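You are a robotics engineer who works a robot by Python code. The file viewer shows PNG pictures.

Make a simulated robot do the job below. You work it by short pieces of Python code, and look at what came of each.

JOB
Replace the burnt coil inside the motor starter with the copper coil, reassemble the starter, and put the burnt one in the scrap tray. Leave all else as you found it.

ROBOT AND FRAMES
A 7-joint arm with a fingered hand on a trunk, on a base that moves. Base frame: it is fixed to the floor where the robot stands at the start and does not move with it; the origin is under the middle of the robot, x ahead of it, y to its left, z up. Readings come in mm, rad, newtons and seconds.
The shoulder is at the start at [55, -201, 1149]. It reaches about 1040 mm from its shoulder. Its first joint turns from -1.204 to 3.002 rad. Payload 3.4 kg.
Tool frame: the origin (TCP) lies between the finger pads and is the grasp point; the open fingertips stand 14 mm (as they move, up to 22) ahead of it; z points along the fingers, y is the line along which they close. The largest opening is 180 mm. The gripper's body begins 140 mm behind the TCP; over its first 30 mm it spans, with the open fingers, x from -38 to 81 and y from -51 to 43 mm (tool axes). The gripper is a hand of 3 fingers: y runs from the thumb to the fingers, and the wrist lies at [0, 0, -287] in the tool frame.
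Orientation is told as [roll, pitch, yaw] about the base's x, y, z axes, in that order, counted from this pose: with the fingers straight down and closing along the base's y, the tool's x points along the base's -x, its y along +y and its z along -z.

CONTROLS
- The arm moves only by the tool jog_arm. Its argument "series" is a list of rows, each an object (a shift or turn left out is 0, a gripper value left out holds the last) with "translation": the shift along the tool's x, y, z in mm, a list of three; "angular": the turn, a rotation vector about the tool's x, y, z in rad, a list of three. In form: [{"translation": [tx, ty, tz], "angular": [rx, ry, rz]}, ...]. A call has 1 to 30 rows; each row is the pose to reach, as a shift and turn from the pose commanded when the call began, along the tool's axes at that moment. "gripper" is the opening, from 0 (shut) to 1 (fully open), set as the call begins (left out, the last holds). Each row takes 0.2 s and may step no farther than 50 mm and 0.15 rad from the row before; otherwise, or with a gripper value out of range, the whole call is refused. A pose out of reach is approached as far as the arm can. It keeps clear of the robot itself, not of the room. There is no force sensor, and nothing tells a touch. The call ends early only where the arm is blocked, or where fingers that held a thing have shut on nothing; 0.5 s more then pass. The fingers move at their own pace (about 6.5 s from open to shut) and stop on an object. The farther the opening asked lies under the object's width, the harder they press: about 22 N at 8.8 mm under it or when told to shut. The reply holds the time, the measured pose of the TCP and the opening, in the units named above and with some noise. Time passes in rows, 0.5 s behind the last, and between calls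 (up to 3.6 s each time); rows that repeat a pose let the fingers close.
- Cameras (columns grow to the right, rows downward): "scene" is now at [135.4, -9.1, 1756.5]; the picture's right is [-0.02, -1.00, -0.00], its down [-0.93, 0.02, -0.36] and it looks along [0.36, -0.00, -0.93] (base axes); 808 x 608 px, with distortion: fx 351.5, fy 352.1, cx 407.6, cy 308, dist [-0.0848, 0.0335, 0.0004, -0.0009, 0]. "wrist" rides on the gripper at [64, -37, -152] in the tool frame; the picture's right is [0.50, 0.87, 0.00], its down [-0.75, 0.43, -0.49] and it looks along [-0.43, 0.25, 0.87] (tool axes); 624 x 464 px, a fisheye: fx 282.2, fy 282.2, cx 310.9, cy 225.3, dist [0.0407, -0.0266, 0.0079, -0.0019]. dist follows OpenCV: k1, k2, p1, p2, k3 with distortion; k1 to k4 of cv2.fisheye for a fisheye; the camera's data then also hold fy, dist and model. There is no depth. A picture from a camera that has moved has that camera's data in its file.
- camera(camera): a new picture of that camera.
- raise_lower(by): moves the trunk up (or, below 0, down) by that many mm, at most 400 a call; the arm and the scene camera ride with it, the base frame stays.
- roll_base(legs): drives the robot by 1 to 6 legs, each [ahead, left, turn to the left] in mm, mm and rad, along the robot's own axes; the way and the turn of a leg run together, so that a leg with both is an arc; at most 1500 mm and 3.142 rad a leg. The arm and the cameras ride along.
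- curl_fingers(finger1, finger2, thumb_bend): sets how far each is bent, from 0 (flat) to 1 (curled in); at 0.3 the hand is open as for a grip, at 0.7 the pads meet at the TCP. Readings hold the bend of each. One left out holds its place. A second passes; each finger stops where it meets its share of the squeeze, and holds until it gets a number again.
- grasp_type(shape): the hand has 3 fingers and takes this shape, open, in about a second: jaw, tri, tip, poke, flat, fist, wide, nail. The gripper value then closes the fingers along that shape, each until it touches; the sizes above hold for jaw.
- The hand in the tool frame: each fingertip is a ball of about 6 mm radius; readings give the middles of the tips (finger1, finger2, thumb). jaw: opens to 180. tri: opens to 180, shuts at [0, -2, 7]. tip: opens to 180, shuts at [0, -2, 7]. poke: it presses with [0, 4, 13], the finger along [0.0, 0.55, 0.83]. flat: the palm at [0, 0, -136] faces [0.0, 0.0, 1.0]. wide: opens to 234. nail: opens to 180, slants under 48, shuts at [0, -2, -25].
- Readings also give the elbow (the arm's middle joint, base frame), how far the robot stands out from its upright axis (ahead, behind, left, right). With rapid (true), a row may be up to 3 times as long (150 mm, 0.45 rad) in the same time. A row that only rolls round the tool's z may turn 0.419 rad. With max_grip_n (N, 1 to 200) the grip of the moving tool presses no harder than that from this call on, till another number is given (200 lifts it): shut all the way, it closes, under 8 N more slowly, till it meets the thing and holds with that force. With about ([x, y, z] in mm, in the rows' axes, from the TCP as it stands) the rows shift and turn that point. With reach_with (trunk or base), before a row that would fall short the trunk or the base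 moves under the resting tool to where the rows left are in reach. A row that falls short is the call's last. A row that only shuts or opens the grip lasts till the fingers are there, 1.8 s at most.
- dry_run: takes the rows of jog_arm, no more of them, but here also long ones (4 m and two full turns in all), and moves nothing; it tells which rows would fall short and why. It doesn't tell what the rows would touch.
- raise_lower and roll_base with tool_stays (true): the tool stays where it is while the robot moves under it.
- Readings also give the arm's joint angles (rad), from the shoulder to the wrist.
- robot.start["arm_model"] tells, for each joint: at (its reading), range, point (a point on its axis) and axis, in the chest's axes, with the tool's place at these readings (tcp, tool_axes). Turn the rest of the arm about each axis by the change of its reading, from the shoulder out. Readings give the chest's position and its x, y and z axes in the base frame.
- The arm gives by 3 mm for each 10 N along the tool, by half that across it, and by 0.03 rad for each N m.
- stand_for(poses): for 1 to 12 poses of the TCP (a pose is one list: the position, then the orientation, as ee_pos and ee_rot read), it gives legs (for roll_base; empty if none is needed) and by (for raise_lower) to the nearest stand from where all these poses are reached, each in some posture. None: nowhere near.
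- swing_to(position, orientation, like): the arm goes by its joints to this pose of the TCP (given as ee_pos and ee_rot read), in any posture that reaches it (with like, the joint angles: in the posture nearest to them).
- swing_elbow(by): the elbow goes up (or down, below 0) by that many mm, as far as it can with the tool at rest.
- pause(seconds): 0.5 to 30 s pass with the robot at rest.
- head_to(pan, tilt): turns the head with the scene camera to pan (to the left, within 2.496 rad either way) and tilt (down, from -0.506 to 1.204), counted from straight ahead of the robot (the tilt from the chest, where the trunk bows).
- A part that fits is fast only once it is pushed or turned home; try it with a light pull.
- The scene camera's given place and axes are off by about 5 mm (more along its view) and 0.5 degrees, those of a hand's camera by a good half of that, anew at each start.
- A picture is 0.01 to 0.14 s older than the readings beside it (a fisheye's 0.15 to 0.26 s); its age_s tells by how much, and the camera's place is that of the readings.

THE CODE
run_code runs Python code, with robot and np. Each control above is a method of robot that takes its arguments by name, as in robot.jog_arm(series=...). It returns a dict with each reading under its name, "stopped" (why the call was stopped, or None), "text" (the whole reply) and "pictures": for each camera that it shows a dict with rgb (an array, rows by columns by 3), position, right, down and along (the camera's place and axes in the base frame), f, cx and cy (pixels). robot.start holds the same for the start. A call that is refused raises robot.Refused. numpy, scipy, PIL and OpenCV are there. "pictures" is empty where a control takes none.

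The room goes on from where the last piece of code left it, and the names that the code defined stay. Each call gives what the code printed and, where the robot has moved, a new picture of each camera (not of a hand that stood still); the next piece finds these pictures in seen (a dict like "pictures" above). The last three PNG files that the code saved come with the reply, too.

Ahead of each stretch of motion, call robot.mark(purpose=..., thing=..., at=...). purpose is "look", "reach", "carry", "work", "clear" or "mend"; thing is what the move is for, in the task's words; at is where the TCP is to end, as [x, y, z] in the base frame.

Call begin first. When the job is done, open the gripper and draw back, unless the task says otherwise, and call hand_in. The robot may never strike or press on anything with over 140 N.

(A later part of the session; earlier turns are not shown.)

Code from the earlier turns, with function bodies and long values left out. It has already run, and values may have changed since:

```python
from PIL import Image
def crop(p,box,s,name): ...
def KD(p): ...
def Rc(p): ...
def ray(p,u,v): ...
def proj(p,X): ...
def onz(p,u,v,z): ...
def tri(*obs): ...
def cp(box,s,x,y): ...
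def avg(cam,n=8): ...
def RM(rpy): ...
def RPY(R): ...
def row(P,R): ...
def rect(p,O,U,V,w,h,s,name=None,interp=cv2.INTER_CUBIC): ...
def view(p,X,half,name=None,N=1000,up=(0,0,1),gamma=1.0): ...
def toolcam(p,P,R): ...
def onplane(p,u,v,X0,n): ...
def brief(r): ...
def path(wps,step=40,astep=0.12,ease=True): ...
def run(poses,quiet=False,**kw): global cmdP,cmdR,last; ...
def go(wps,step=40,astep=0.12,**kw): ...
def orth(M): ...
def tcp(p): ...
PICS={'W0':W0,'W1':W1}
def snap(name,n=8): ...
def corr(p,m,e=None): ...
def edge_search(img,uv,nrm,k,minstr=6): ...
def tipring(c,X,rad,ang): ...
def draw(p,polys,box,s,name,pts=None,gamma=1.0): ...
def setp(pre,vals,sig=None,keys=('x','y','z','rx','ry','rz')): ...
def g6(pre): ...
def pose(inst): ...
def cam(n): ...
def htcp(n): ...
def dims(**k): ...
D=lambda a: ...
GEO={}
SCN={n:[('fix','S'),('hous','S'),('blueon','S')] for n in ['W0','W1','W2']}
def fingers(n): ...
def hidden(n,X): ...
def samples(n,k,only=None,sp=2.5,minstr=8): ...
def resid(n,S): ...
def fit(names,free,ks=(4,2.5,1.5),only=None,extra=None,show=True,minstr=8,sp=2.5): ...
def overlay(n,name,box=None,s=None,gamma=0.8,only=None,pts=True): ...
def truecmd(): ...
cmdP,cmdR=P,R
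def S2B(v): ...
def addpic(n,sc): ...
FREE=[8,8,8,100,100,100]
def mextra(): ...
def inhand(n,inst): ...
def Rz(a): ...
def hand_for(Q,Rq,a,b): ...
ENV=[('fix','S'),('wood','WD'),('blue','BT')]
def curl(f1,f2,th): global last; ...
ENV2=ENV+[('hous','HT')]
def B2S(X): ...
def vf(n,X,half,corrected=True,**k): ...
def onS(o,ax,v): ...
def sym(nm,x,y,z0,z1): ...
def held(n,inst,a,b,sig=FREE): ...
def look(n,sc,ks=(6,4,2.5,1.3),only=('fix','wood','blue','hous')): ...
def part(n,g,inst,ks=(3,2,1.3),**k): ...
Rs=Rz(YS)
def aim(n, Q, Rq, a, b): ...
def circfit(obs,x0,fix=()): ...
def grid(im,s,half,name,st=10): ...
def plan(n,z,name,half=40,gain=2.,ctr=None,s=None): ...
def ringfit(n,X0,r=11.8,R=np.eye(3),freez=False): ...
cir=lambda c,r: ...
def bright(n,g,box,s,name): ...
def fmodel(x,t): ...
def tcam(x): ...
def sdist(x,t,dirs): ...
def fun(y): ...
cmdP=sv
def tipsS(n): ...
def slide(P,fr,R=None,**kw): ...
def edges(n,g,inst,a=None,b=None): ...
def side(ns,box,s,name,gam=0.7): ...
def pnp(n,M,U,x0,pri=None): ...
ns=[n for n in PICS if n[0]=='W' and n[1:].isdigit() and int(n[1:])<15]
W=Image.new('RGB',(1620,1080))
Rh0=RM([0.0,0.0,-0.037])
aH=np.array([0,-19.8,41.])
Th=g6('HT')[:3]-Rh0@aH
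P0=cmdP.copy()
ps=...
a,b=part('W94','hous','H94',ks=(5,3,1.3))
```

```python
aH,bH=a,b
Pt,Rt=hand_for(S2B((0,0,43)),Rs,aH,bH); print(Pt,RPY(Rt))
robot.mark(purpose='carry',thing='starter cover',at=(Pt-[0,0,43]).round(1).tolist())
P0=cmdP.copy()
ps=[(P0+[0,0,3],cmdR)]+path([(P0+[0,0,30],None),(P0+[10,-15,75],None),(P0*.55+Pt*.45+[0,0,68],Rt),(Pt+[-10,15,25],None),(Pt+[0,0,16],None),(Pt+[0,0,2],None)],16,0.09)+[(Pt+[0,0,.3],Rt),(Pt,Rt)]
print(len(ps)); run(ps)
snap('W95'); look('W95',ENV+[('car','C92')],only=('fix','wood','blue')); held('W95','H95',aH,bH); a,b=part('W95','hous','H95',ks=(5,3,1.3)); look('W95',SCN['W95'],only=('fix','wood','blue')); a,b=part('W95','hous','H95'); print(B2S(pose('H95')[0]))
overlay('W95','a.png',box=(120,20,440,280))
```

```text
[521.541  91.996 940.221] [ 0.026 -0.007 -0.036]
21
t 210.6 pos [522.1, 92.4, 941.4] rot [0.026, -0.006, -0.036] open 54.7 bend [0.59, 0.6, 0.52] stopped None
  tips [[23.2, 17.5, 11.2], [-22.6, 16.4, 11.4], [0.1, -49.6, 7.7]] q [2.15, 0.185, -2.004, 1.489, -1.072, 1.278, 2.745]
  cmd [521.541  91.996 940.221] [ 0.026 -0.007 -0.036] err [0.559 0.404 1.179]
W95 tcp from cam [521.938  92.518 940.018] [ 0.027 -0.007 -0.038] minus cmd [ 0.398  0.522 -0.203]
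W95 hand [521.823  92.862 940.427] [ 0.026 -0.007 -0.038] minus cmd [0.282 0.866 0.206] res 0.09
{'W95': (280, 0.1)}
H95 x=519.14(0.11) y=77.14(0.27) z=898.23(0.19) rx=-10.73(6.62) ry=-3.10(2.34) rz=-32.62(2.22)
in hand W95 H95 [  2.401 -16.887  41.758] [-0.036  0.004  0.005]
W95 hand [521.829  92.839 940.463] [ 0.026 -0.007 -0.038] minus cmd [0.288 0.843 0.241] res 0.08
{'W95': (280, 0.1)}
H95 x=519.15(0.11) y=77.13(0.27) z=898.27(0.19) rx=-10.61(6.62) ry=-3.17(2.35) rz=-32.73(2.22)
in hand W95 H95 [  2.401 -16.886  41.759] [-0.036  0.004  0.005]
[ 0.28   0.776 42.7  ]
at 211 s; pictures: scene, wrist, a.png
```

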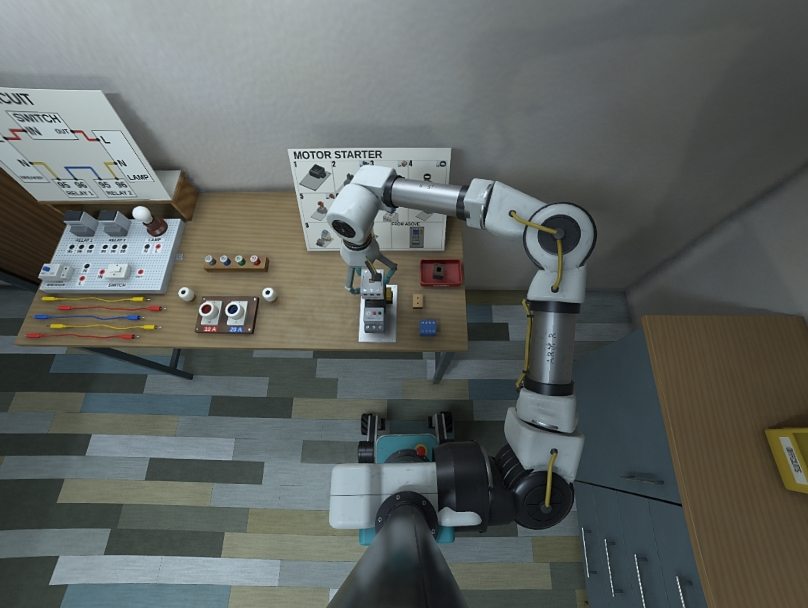

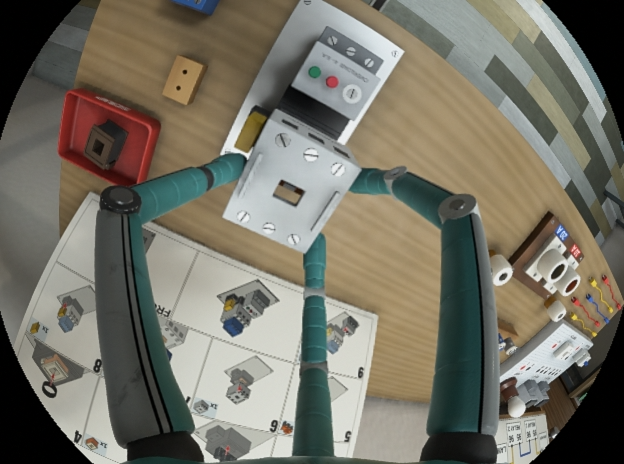

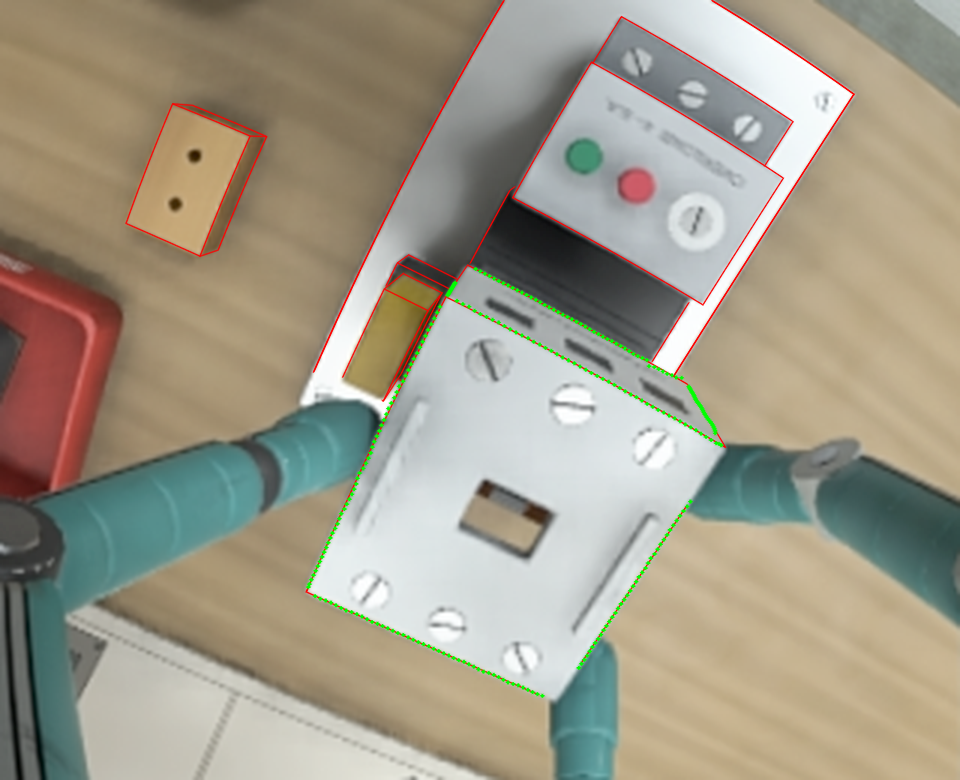

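```python
aH,bH=a,b
def lookH(n):
    snap(n); addpic(n,list(ENV)); inst='H'+n[1:]
    look(n,ENV); held(n,inst,aH,bH); part(n,'hous',inst,ks=(5,3,1.3),show=False); look(n,SCN[n],only=('fix','wood','blue')); a,b=part(n,'hous',inst); Q,Rq=pose(inst); print('bottom',B2S(Q),'top',B2S(Q+Rq@[0,0,45])); return a,b
P,R=aim('W95',S2B((0.0,0.1,13.5)),Rs,aH,bH); print(P,RPY(R))
P0=cmdP.copy()
run([(np.r_[P[:2],P0[2]+(P[2]-P0[2])*f],R) for f in (.05,.2,.4,.6,.8,.93,.99,1)])
a,b=lookH('W96'); overlay('W96','a.png',box=(180,70,380,270),only=('hous','fix'))
```

```text
[521.393  90.877 911.176] [ 0.036 -0.003 -0.037]
t 212.4 pos [522.6, 91.5, 910.7] rot [0.036, -0.007, -0.038] open 54.7 bend [0.59, 0.6, 0.52] stopped None
  tips [[23.2, 17.5, 11.2], [-22.6, 16.4, 11.4], [0.1, -49.6, 7.7]] q [2.11, 0.188, -2.025, 1.51, -1.107, 1.225, 2.759]
  cmd [521.393  90.877 911.176] [ 0.036 -0.003 -0.037] err [ 1.207  0.623 -0.476]
W96 tcp from cam [521.78   92.465 911.141] [ 0.036 -0.008 -0.037] minus cmd [ 0.387  1.588 -0.035]
W96 hand [522.327  91.405 911.516] [ 0.035 -0.007 -0.038] minus cmd [0.934 0.528 0.34 ] res 0.11
in hand W96 H96 [  2.461 -16.926  41.694] [-0.037  0.004  0.004]
W96 hand [522.33   91.393 911.569] [ 0.035 -0.007 -0.038] minus cmd [0.937 0.516 0.393] res 0.1
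{'W96': (280, 0.11)}
H96 x=519.60(0.11) y=76.03(0.30) z=869.29(0.19) rx=-2.40(7.28) ry=-3.90(2.30) rz=-33.28(2.34)
in hand W96 H96 [  2.461 -16.926  41.694] [-0.037  0.004  0.004]
bottom [ 0.771 -0.301 13.725] top [ 0.592 -0.199 58.725]
at 212 s; pictures: scene, wrist, a.png
```

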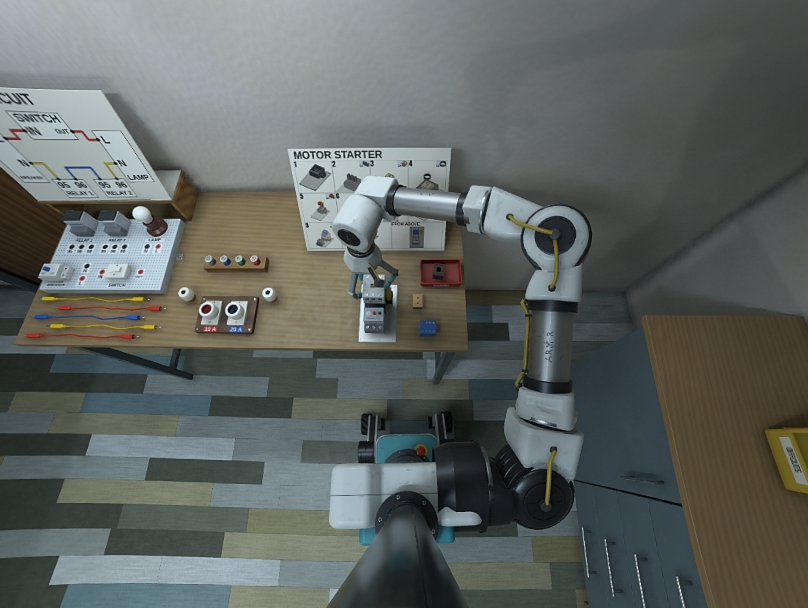

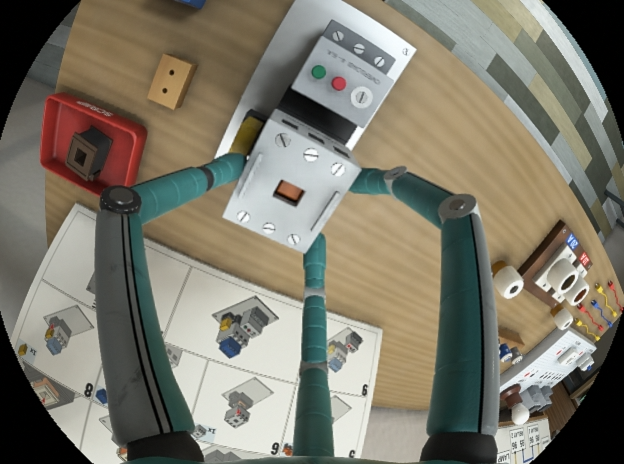

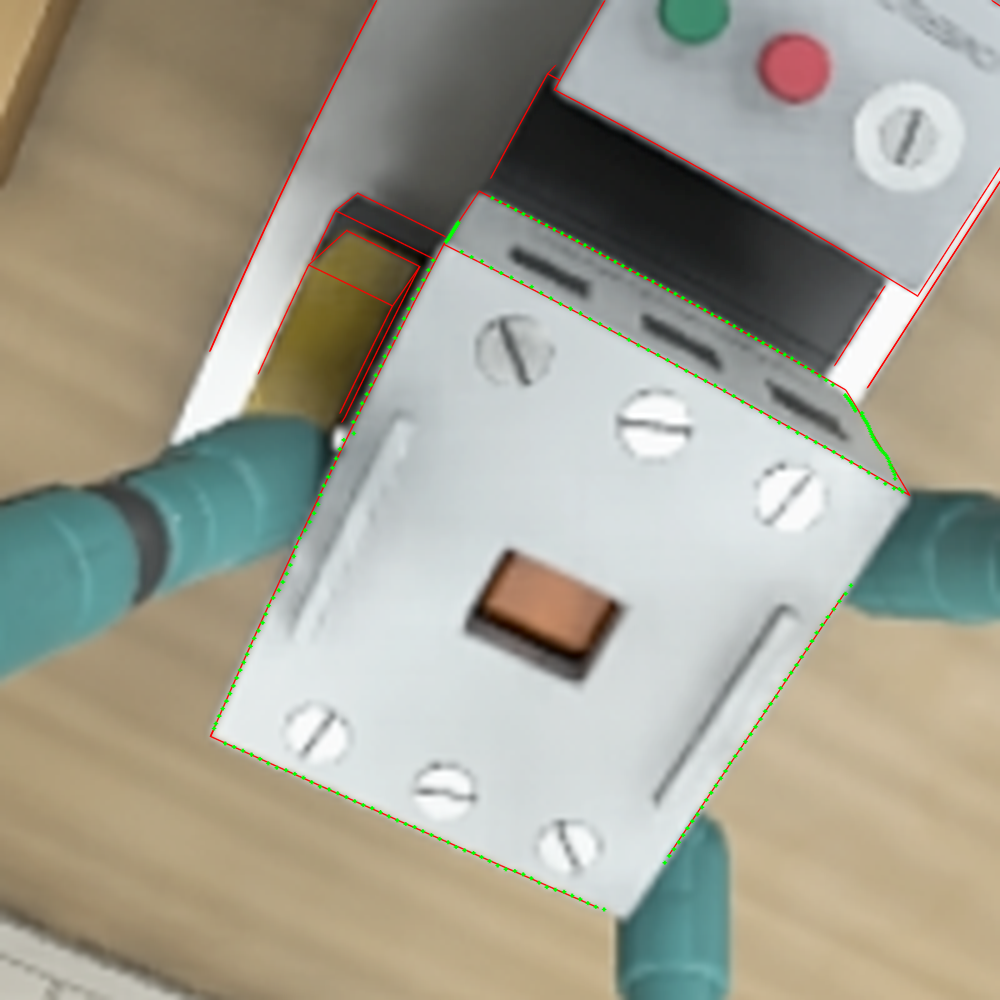

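```python
aH,bH=a,b
P=cmdP+Rs@[-0.65,0.35,0]
run([(P+[0,0,-d],cmdR) for d in (0.5,2,4,6,7.4,7.9,8)])
a,b=lookH('W97'); overlay('W97','a.png',box=(180,70,380,270),only=('hous','fix'))
```

```text
t 213.9 pos [521.8, 91.0, 902.3] rot [0.036, -0.007, -0.038] open 54.7 bend [0.59, 0.6, 0.52] stopped None
  tips [[23.2, 17.5, 11.2], [-22.6, 16.4, 11.4], [0.1, -49.6, 7.7]] q [2.1, 0.187, -2.032, 1.513, -1.115, 1.213, 2.765]
  cmd [520.755  91.249 903.176] [ 0.036 -0.003 -0.037] err [ 1.045 -0.249 -0.876]
W97 tcp from cam [521.203  91.885 902.442] [ 0.036 -0.006 -0.038] minus cmd [ 0.448  0.636 -0.735]
W97 hand [520.991  91.574 902.189] [ 0.035 -0.006 -0.038] minus cmd [ 0.236  0.324 -0.987] res 0.11
in hand W97 H97 [  2.509 -16.89   41.615] [-0.036  0.004  0.005]
W97 hand [520.987  91.556 902.241] [ 0.035 -0.006 -0.038] minus cmd [ 0.232  0.307 -0.935] res 0.1
{'W97': (280, 0.12)}
H97 x=518.16(0.11) y=76.27(0.31) z=860.04(0.19) rx=-0.12(7.52) ry=-2.88(2.31) rz=-32.75(2.36)
in hand W97 H97 [  2.513 -16.873  41.614] [-0.035  0.004  0.005]
bottom [-0.679 -0.117  4.475] top [-0.808 -0.116 49.475]
at 214 s; pictures: scene, wrist, a.png
```

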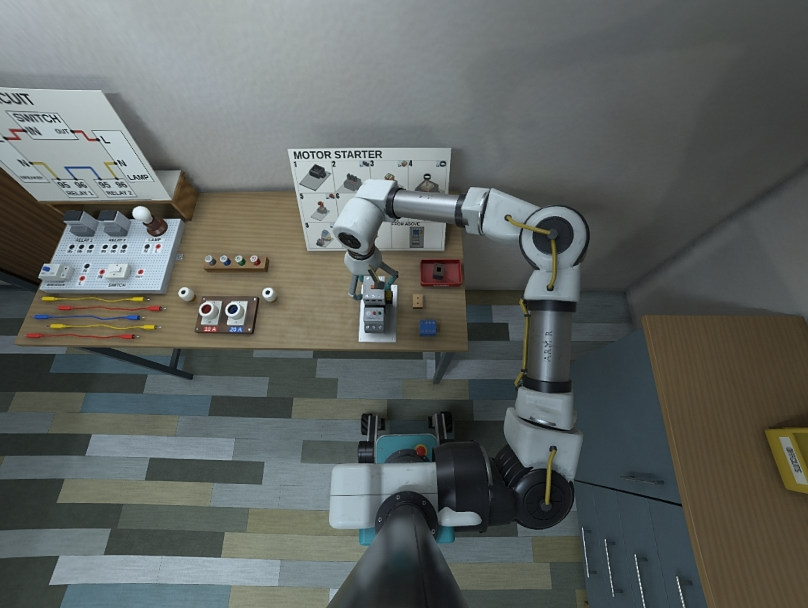

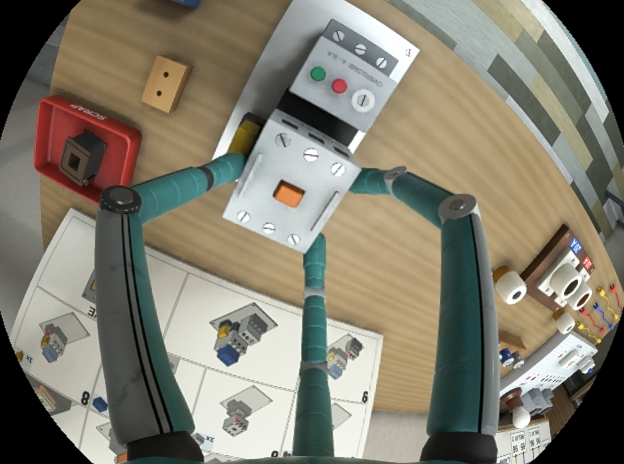

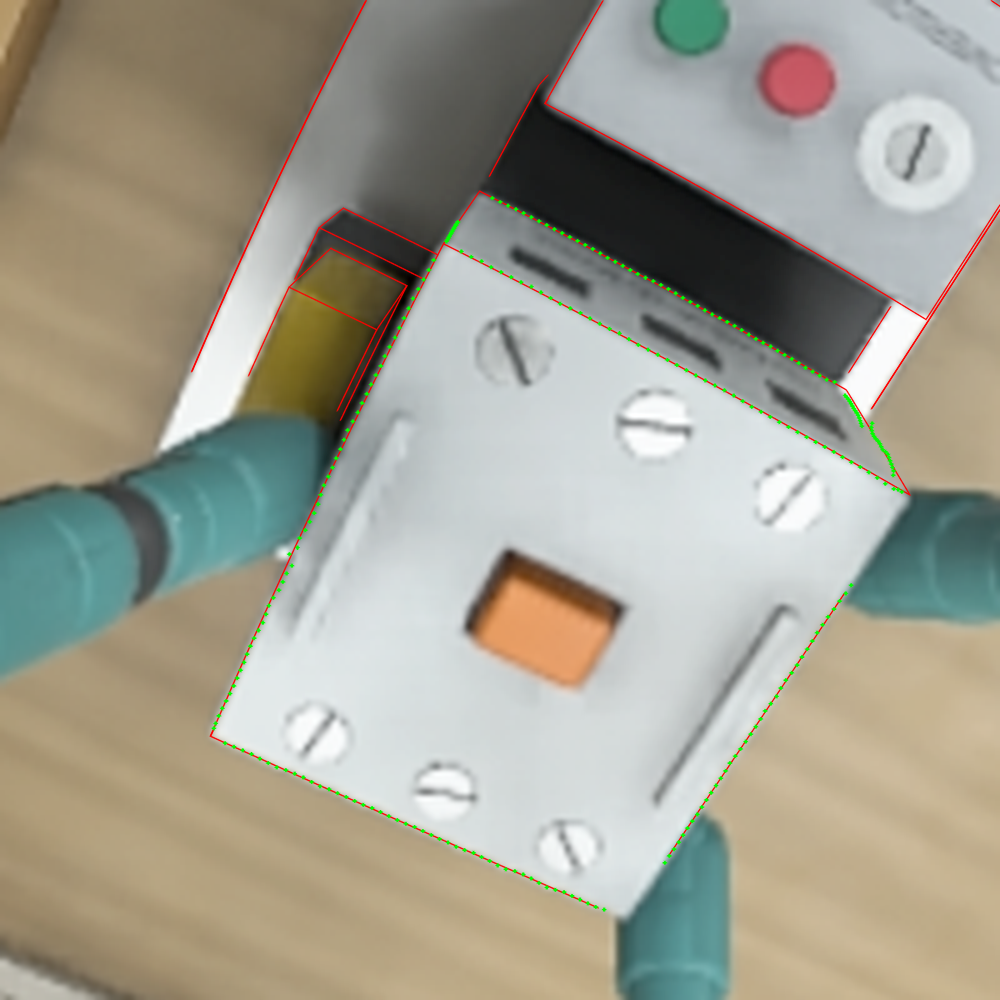

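```python
aH,bH=a,b
robot.mark(purpose='work',thing='starter cover',at=(cmdP-[0,0,8]).round(1).tolist())
P=cmdP+Rs@[0.5,0.1,0]
run([(P+[0,0,-d],cmdR) for d in (0,0.6,1.6,2.8,3.9,4.5,4.6)])
a,b=lookH('W98'); overlay('W98','a.png',box=(180,70,380,270),only=('hous','fix'))
```

```text
t 215.4 pos [523.1, 91.4, 899.7] rot [0.036, -0.007, -0.038] open 54.7 bend [0.59, 0.6, 0.52] stopped None
  tips [[23.2, 17.5, 11.2], [-22.6, 16.4, 11.4], [0.1, -49.6, 7.7]] q [2.094, 0.183, -2.033, 1.51, -1.119, 1.21, 2.765]
  cmd [521.258  91.332 898.576] [ 0.036 -0.003 -0.037] err [1.842 0.068 1.124]
W98 tcp from cam [522.599  92.861 898.278] [ 0.036 -0.007 -0.038] minus cmd [ 1.34   1.529 -0.299]
W98 hand [521.783  91.815 898.63 ] [ 0.036 -0.007 -0.038] minus cmd [0.524 0.483 0.054] res 0.1
in hand W98 H98 [  2.639 -17.037  41.372] [-0.039  0.007  0.005]
W98 hand [521.781  91.803 898.669] [ 0.036 -0.007 -0.038] minus cmd [0.522 0.471 0.092] res 0.09
{'W98': (280, 0.12)}
H98 x=518.84(0.11) y=76.35(0.31) z=856.70(0.19) rx=-3.56(7.53) ry=-0.24(2.29) rz=-33.16(2.41)
in hand W98 H98 [  2.64  -17.039  41.371] [-0.039  0.007  0.005]
bottom [-0.002 -0.006  1.133] top [-0.018  0.154 46.133]
at 215 s; pictures: scene, wrist, a.png
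```

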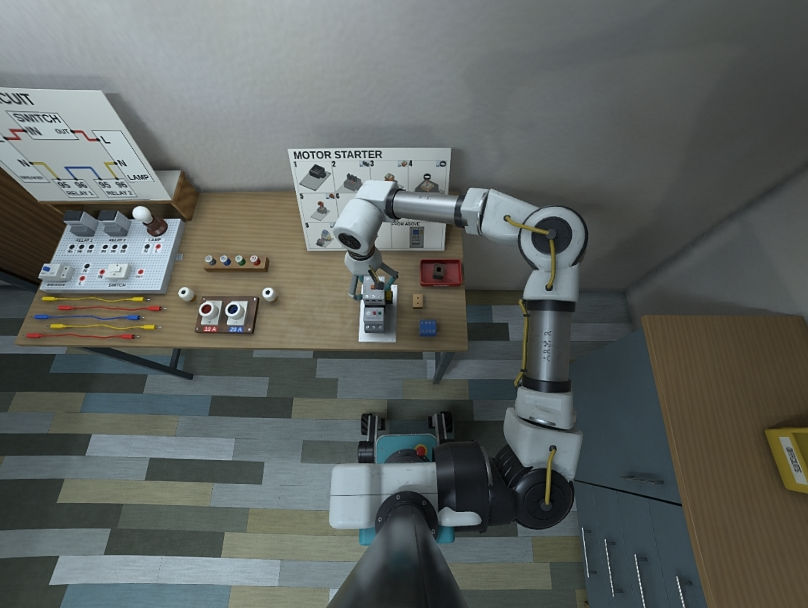

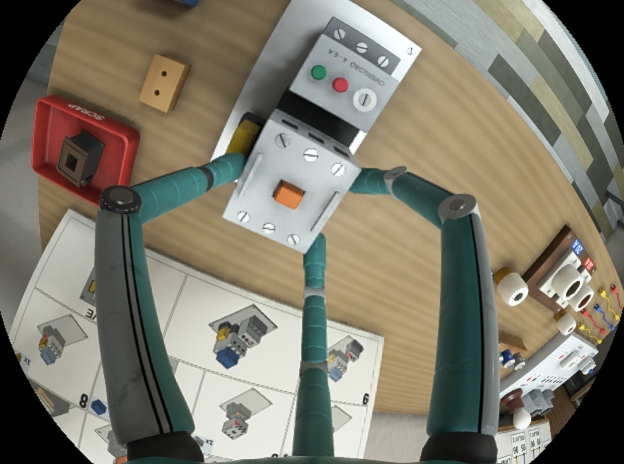

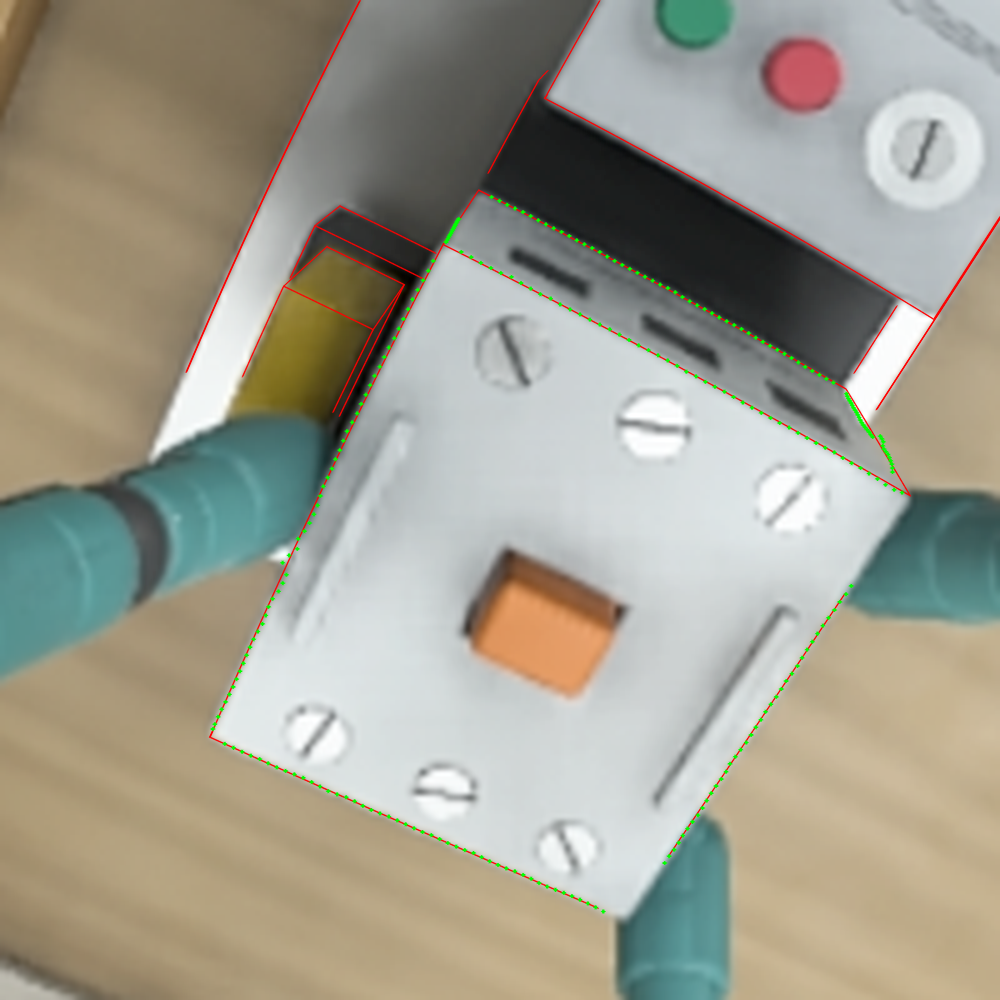

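```python
aH,bH=a,b
Pn=cmdP.copy()
run([(Pn+[0,0,-d],cmdR) for d in (1.2,2.6,4,5.2,6,6)])
aH=aH-[0,0,1]
a,b=lookH('W99'); overlay('W99','a.png',box=(180,70,380,270),only=('hous','fix'))
```

```text
t 216.7 pos [522.7, 92.0, 897.2] rot [0.035, -0.009, -0.038] open 54.6 bend [0.59, 0.6, 0.52] stopped None
  tips [[23.2, 17.5, 11.2], [-22.6, 16.4, 11.4], [0.1, -49.6, 7.7]] q [2.091, 0.182, -2.035, 1.508, -1.122, 1.208, 2.765]
  cmd [521.258  91.332 892.576] [ 0.036 -0.003 -0.037] err [1.442 0.668 4.624]
W99 tcp from cam [521.396  92.877 896.181] [ 0.034 -0.009 -0.04 ] minus cmd [0.137 1.544 3.605]
W99 hand [521.685  91.742 896.426] [ 0.034 -0.009 -0.038] minus cmd [0.427 0.41  3.85 ] res 0.1
in hand W99 H99 [  2.122 -16.607  40.827] [-0.032  0.002  0.006]
W99 hand [521.686  91.727 896.439] [ 0.034 -0.009 -0.038] minus cmd [0.428 0.395 3.863] res 0.09
{'W99': (238, 0.16)}
H99 x=519.34(0.28) y=76.60(0.39) z=855.06(0.27) rx=2.05(9.23) ry=-7.35(5.05) rz=-31.98(2.98)
in hand W99 H99 [  2.122 -16.607  40.827] [-0.032  0.002  0.006]
bottom [ 0.49   0.252 -0.51 ] top [ 0.162  0.148 44.489]
at 217 s; pictures: scene, wrist, a.png
```

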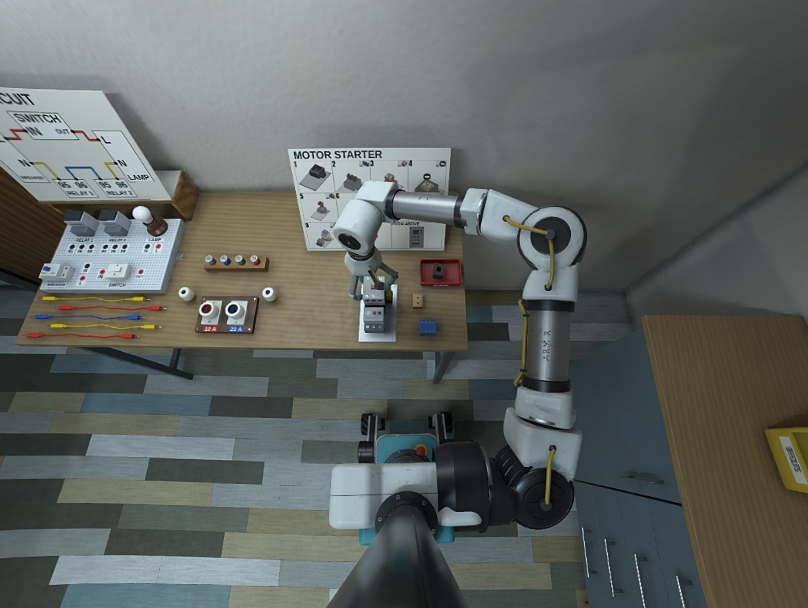

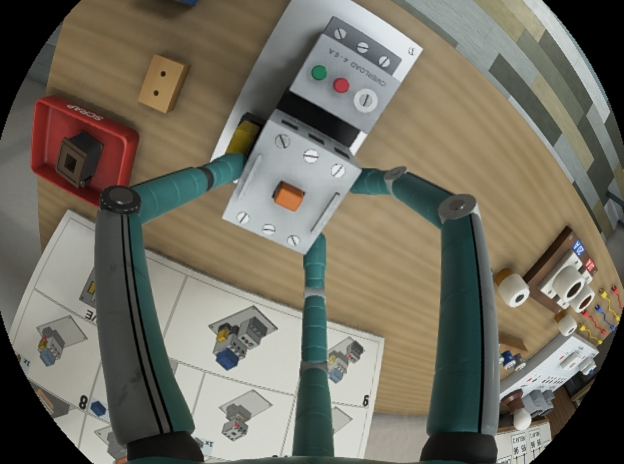

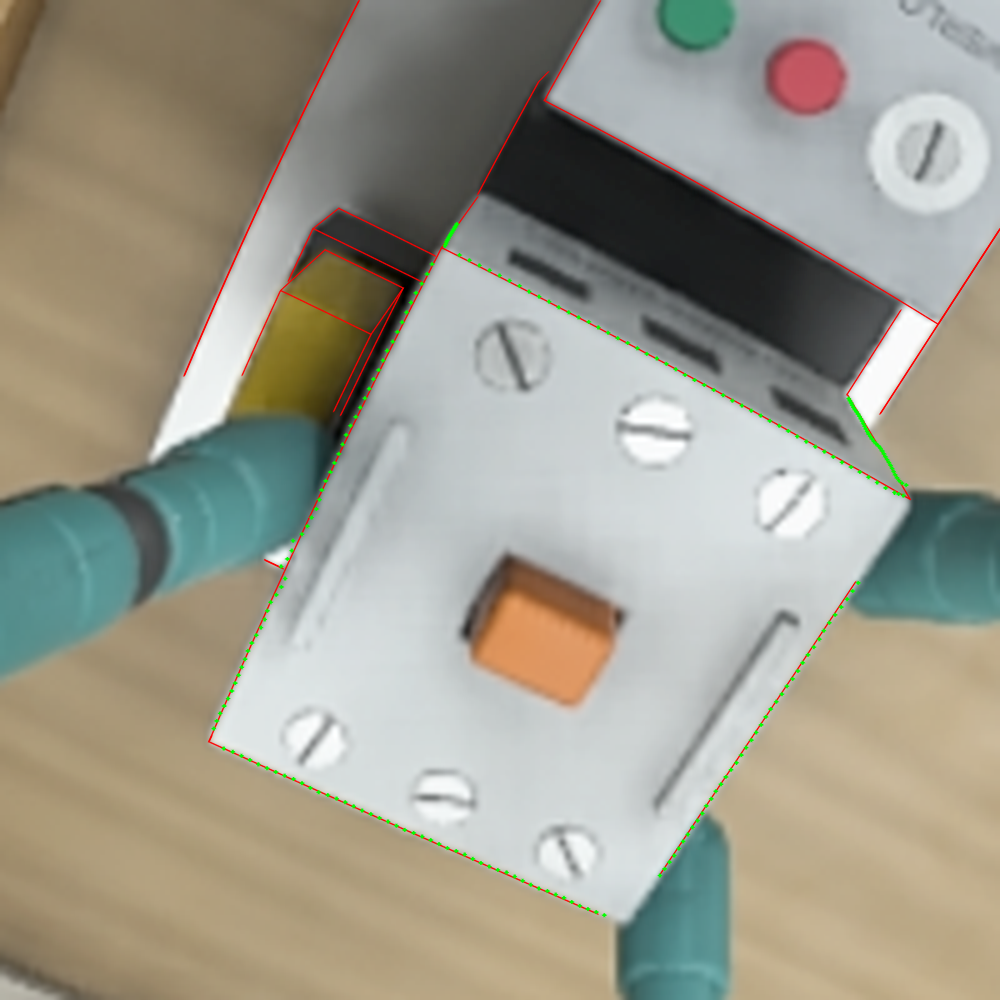

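```python
run([(np.r_[Pn[:2],z],cmdR) for z in (895,897.3,898.8,899.7,900.0,900.0)])
aH=aH+[0,0,1.3]
a,b=lookH('W100'); overlay('W100','a.png',box=(180,70,380,270),only=('hous','fix'))
```

```text
t 218.0 pos [521.6, 91.1, 899.6] rot [0.038, -0.006, -0.037] open 54.6 bend [0.59, 0.59, 0.52] stopped None
  tips [[23.2, 17.5, 11.2], [-22.6, 16.4, 11.4], [0.4, -48.5, 8.3]] q [2.094, 0.185, -2.033, 1.513, -1.121, 1.21, 2.765]
  cmd [521.258  91.332 900.   ] [ 0.036 -0.003 -0.037] err [ 0.342 -0.232 -0.4  ]
W100 tcp from cam [522.13   91.907 897.8  ] [ 0.035 -0.005 -0.037] minus cmd [ 0.871  0.574 -2.2  ]
W100 hand [521.638  91.562 897.646] [ 0.035 -0.006 -0.037] minus cmd [ 0.38   0.23  -2.354] res 0.1
in hand W100 H100 [  1.938 -16.408  42.083] [-0.029 -0.001  0.006]
W100 hand [521.641  91.547 897.644] [ 0.035 -0.006 -0.037] minus cmd [ 0.382  0.215 -2.356] res 0.09
{'W100': (229, 0.14)}
H100 x=519.39(0.29) y=76.68(0.41) z=855.01(0.28) rx=5.02(9.61) ry=-7.35(5.20) rz=-30.95(2.92)
in hand W100 H100 [  1.939 -16.409  42.082] [-0.029 -0.001  0.006]
bottom [ 0.544  0.336 -0.556] top [ 0.221  0.099 44.442]
at 218 s; pictures: scene, wrist, a.png
```

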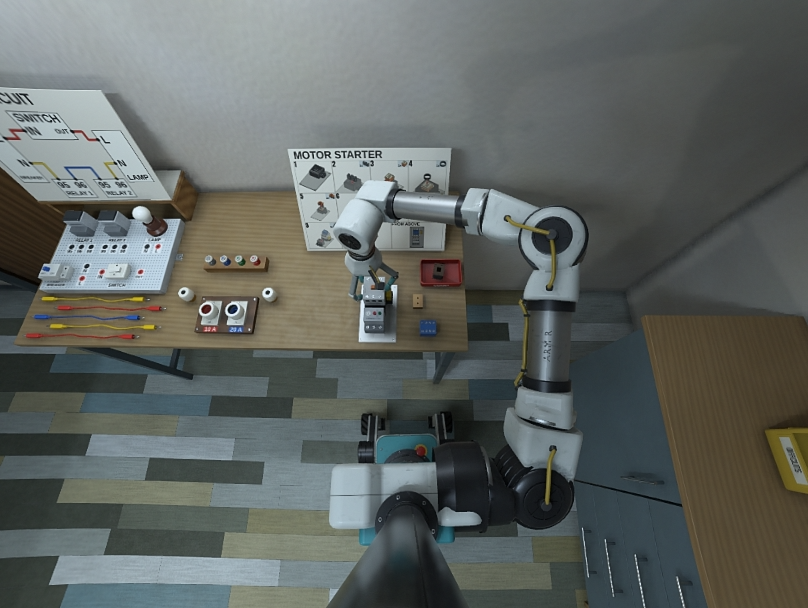

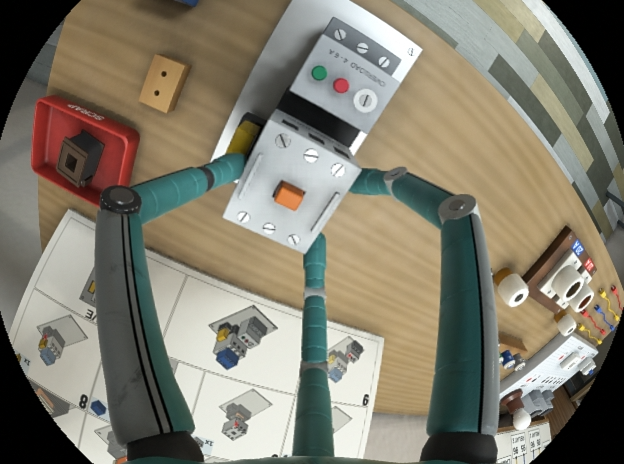

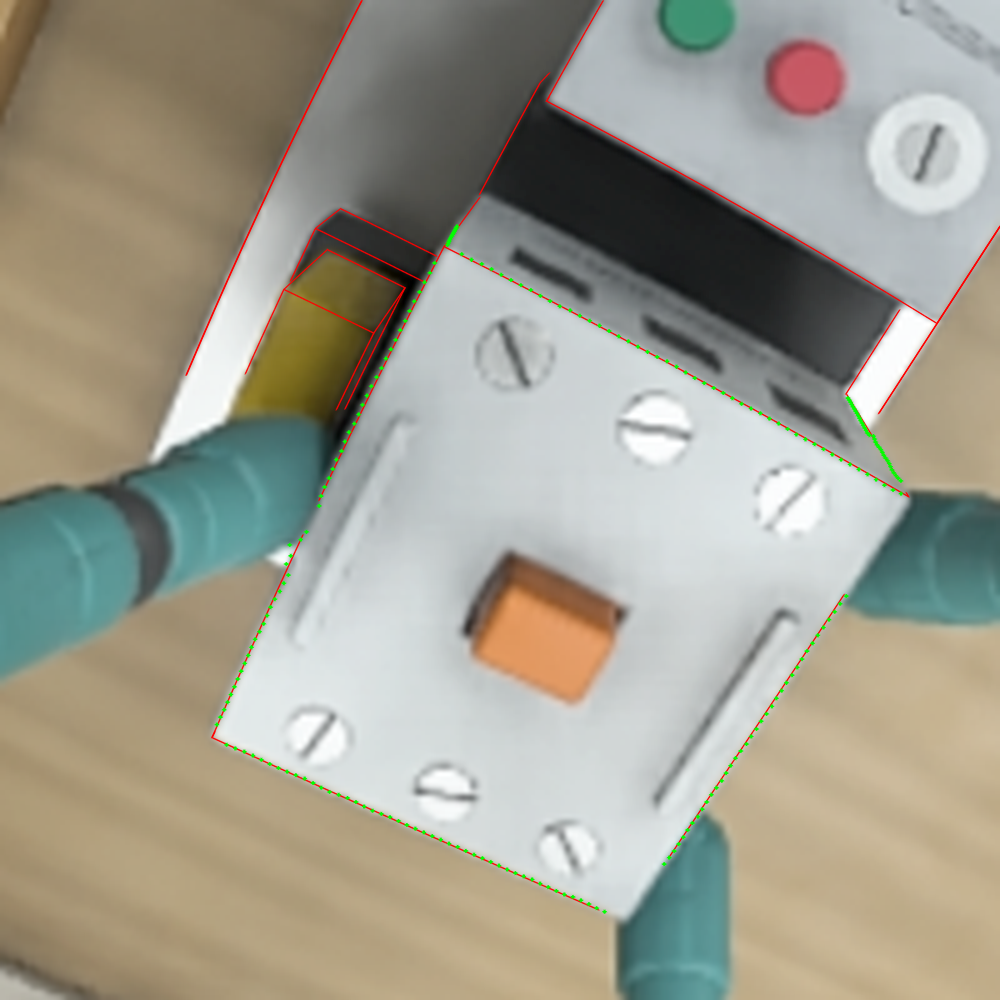

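```python
robot.mark(purpose='clear',thing='starter cover',at=(cmdP+[0,0,35]).round(1).tolist())
curl(0.56,0.56,0.475)
ENV3=ENV+[('hous','S')]; ENV4=[e for e in ENV3 if e[0]!='blue']
Rb0=RM([0.0,0.0,-0.031]); aB=np.array([0,-20.3,26.])
Tb=g6('BT')[:3]-Rb0@aB; print(g6('BT'),Tb)
robot.mark(purpose='reach',thing='blue contact block',at=Tb.round(1).tolist())
P0=cmdP.copy()
ps=path([(P0+[0,0,30],None),(P0+[-12,-22,42],None),(P0*.35+Tb*.65+[0,0,62],Rb0),(Tb+[5,6,52],None),(Tb+[0,0,29],None)],18,0.1)+[(Tb+[0,0,26.4],Rb0),(Tb+[0,0,26],Rb0)]
print(len(ps)); run(ps)
snap('W101'); look('W101',ENV3); inhand('W101','BT')
overlay('W101','a.png',box=(0,0,624,464),s=2)
```

```text
t 219.0 pos [521.8, 91.9, 900.0] rot [0.037, -0.006, -0.037] open 70.2 bend [0.56, 0.56, 0.47] stopped None
  tips [[33.1, 20.1, 7.9], [-32.8, 19.5, 8.0], [-0.2, -58.4, 7.5]] q [2.096, 0.185, -2.032, 1.511, -1.119, 1.211, 2.765]
[421.238 -67.959 819.786  -0.212   0.253 -32.267] [421.867 -47.669 845.786]
16
t 222.5 pos [423.0, -47.6, 871.5] rot [0.004, 0.0, -0.031] open 69.8 bend [0.56, 0.56, 0.47] stopped None
  tips [[33.1, 20.1, 7.9], [-32.8, 19.5, 8.0], [-0.2, -58.4, 7.5]] q [2.192, 0.522, -2.131, 2.016, -1.278, 1.14, 2.909]
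  cmd [421.867 -47.669 871.786] [ 0.     0.    -0.031] err [ 1.133  0.069 -0.286]
W101 tcp from cam [421.847 -46.978 872.042] [ 0.002  0.001 -0.034] minus cmd [-0.02   0.691  0.256]
W101 hand [422.443 -47.816 872.227] [ 0.002  0.002 -0.031] minus cmd [ 0.576 -0.148  0.441] res 0.17
in hand W101 BT [  0.485 -20.295  52.394] [-0.003 -0.001 -0.001]
at 223 s; pictures: scene, wrist, a.png
```

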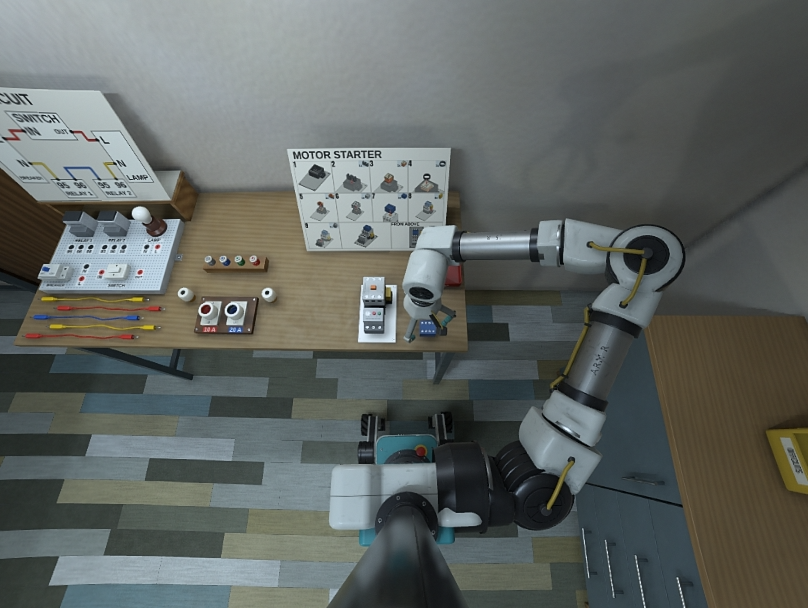

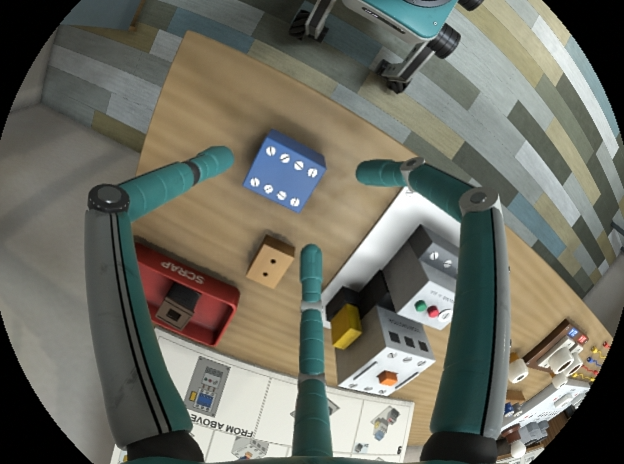

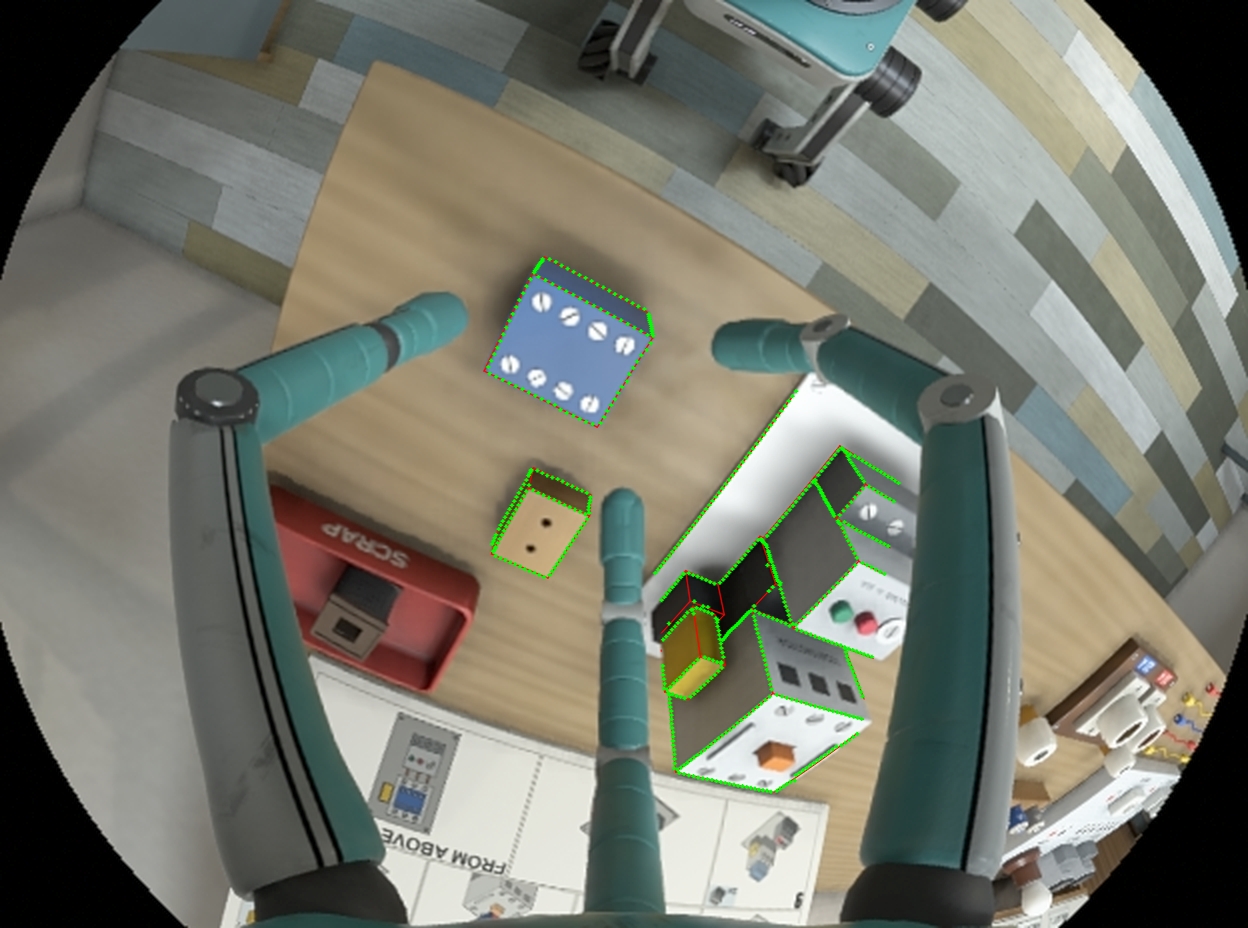

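```python
slide(Tb+[-0.7,0,0],[.15,.45,.75,.94,1])
curl(0.648,0.648,0.505)
curl(0.69,0.69,0.6)
snap('W102'); look('W102',ENV4); setp('B102',g6('BT')+[0,3,0,0,0,0],FREE); a,b=part('W102','blue','B102',ks=(5,3,1.3))
overlay('W102','a.png',box=(200,110,380,270),only=('blue',))
for g in GEO['blueon'](): print(g[0],np.round(g[1],2),np.round(g[2],2))
```

```text
t 223.9 pos [420.7, -47.6, 844.3] rot [0.004, 0.0, -0.033] open 69.8 bend [0.56, 0.56, 0.47] stopped None
  tips [[33.1, 20.1, 7.9], [-32.8, 19.5, 8.0], [-0.2, -58.4, 7.5]] q [2.149, 0.508, -2.155, 2.016, -1.33, 1.103, 2.934]
  cmd [421.167 -47.669 845.786] [ 0.     0.    -0.031] err [-0.467  0.069 -1.486]
t 224.8 pos [420.7, -47.6, 844.1] rot [0.004, 0.0, -0.031] open 49.0 bend [0.64, 0.64, 0.5] stopped None
  tips [[17.7, 9.6, 6.7], [-18.2, 9.9, 6.6], [0.2, -51.7, 7.0]] q [2.149, 0.508, -2.155, 2.016, -1.33, 1.101, 2.934]
t 226.1 pos [420.7, -47.4, 844.7] rot [0.005, 0.0, -0.031] open 37.4 bend [0.67, 0.67, 0.53] stopped None
  tips [[10.9, 4.4, 8.0], [-11.5, 5.3, 9.2], [0.2, -46.7, 7.5]] q [2.15, 0.51, -2.155, 2.016, -1.33, 1.103, 2.934]
W102 tcp from cam [421.59  -47.479 845.596] [ 0.004 -0.001 -0.033] minus cmd [ 0.423  0.19  -0.19 ]
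W102 hand [421.405 -47.001 845.026] [ 0.004 -0.    -0.033] minus cmd [ 0.238  0.668 -0.76 ] res 0.15
{'W102': (180, 0.17)}
B102 x=421.31(0.16) y=-66.55(0.25) z=819.53(0.38) rx=0.34(9.71) ry=2.97(4.13) rz=-33.74(5.65)
in hand W102 B102 [ -0.545 -19.641  25.425] [-0.004  0.003 -0.001]
blue [-18.64 -21.64  45.7 ] [18.64 21.64 75.66]
at 226 s; pictures: scene, wrist, a.png
```

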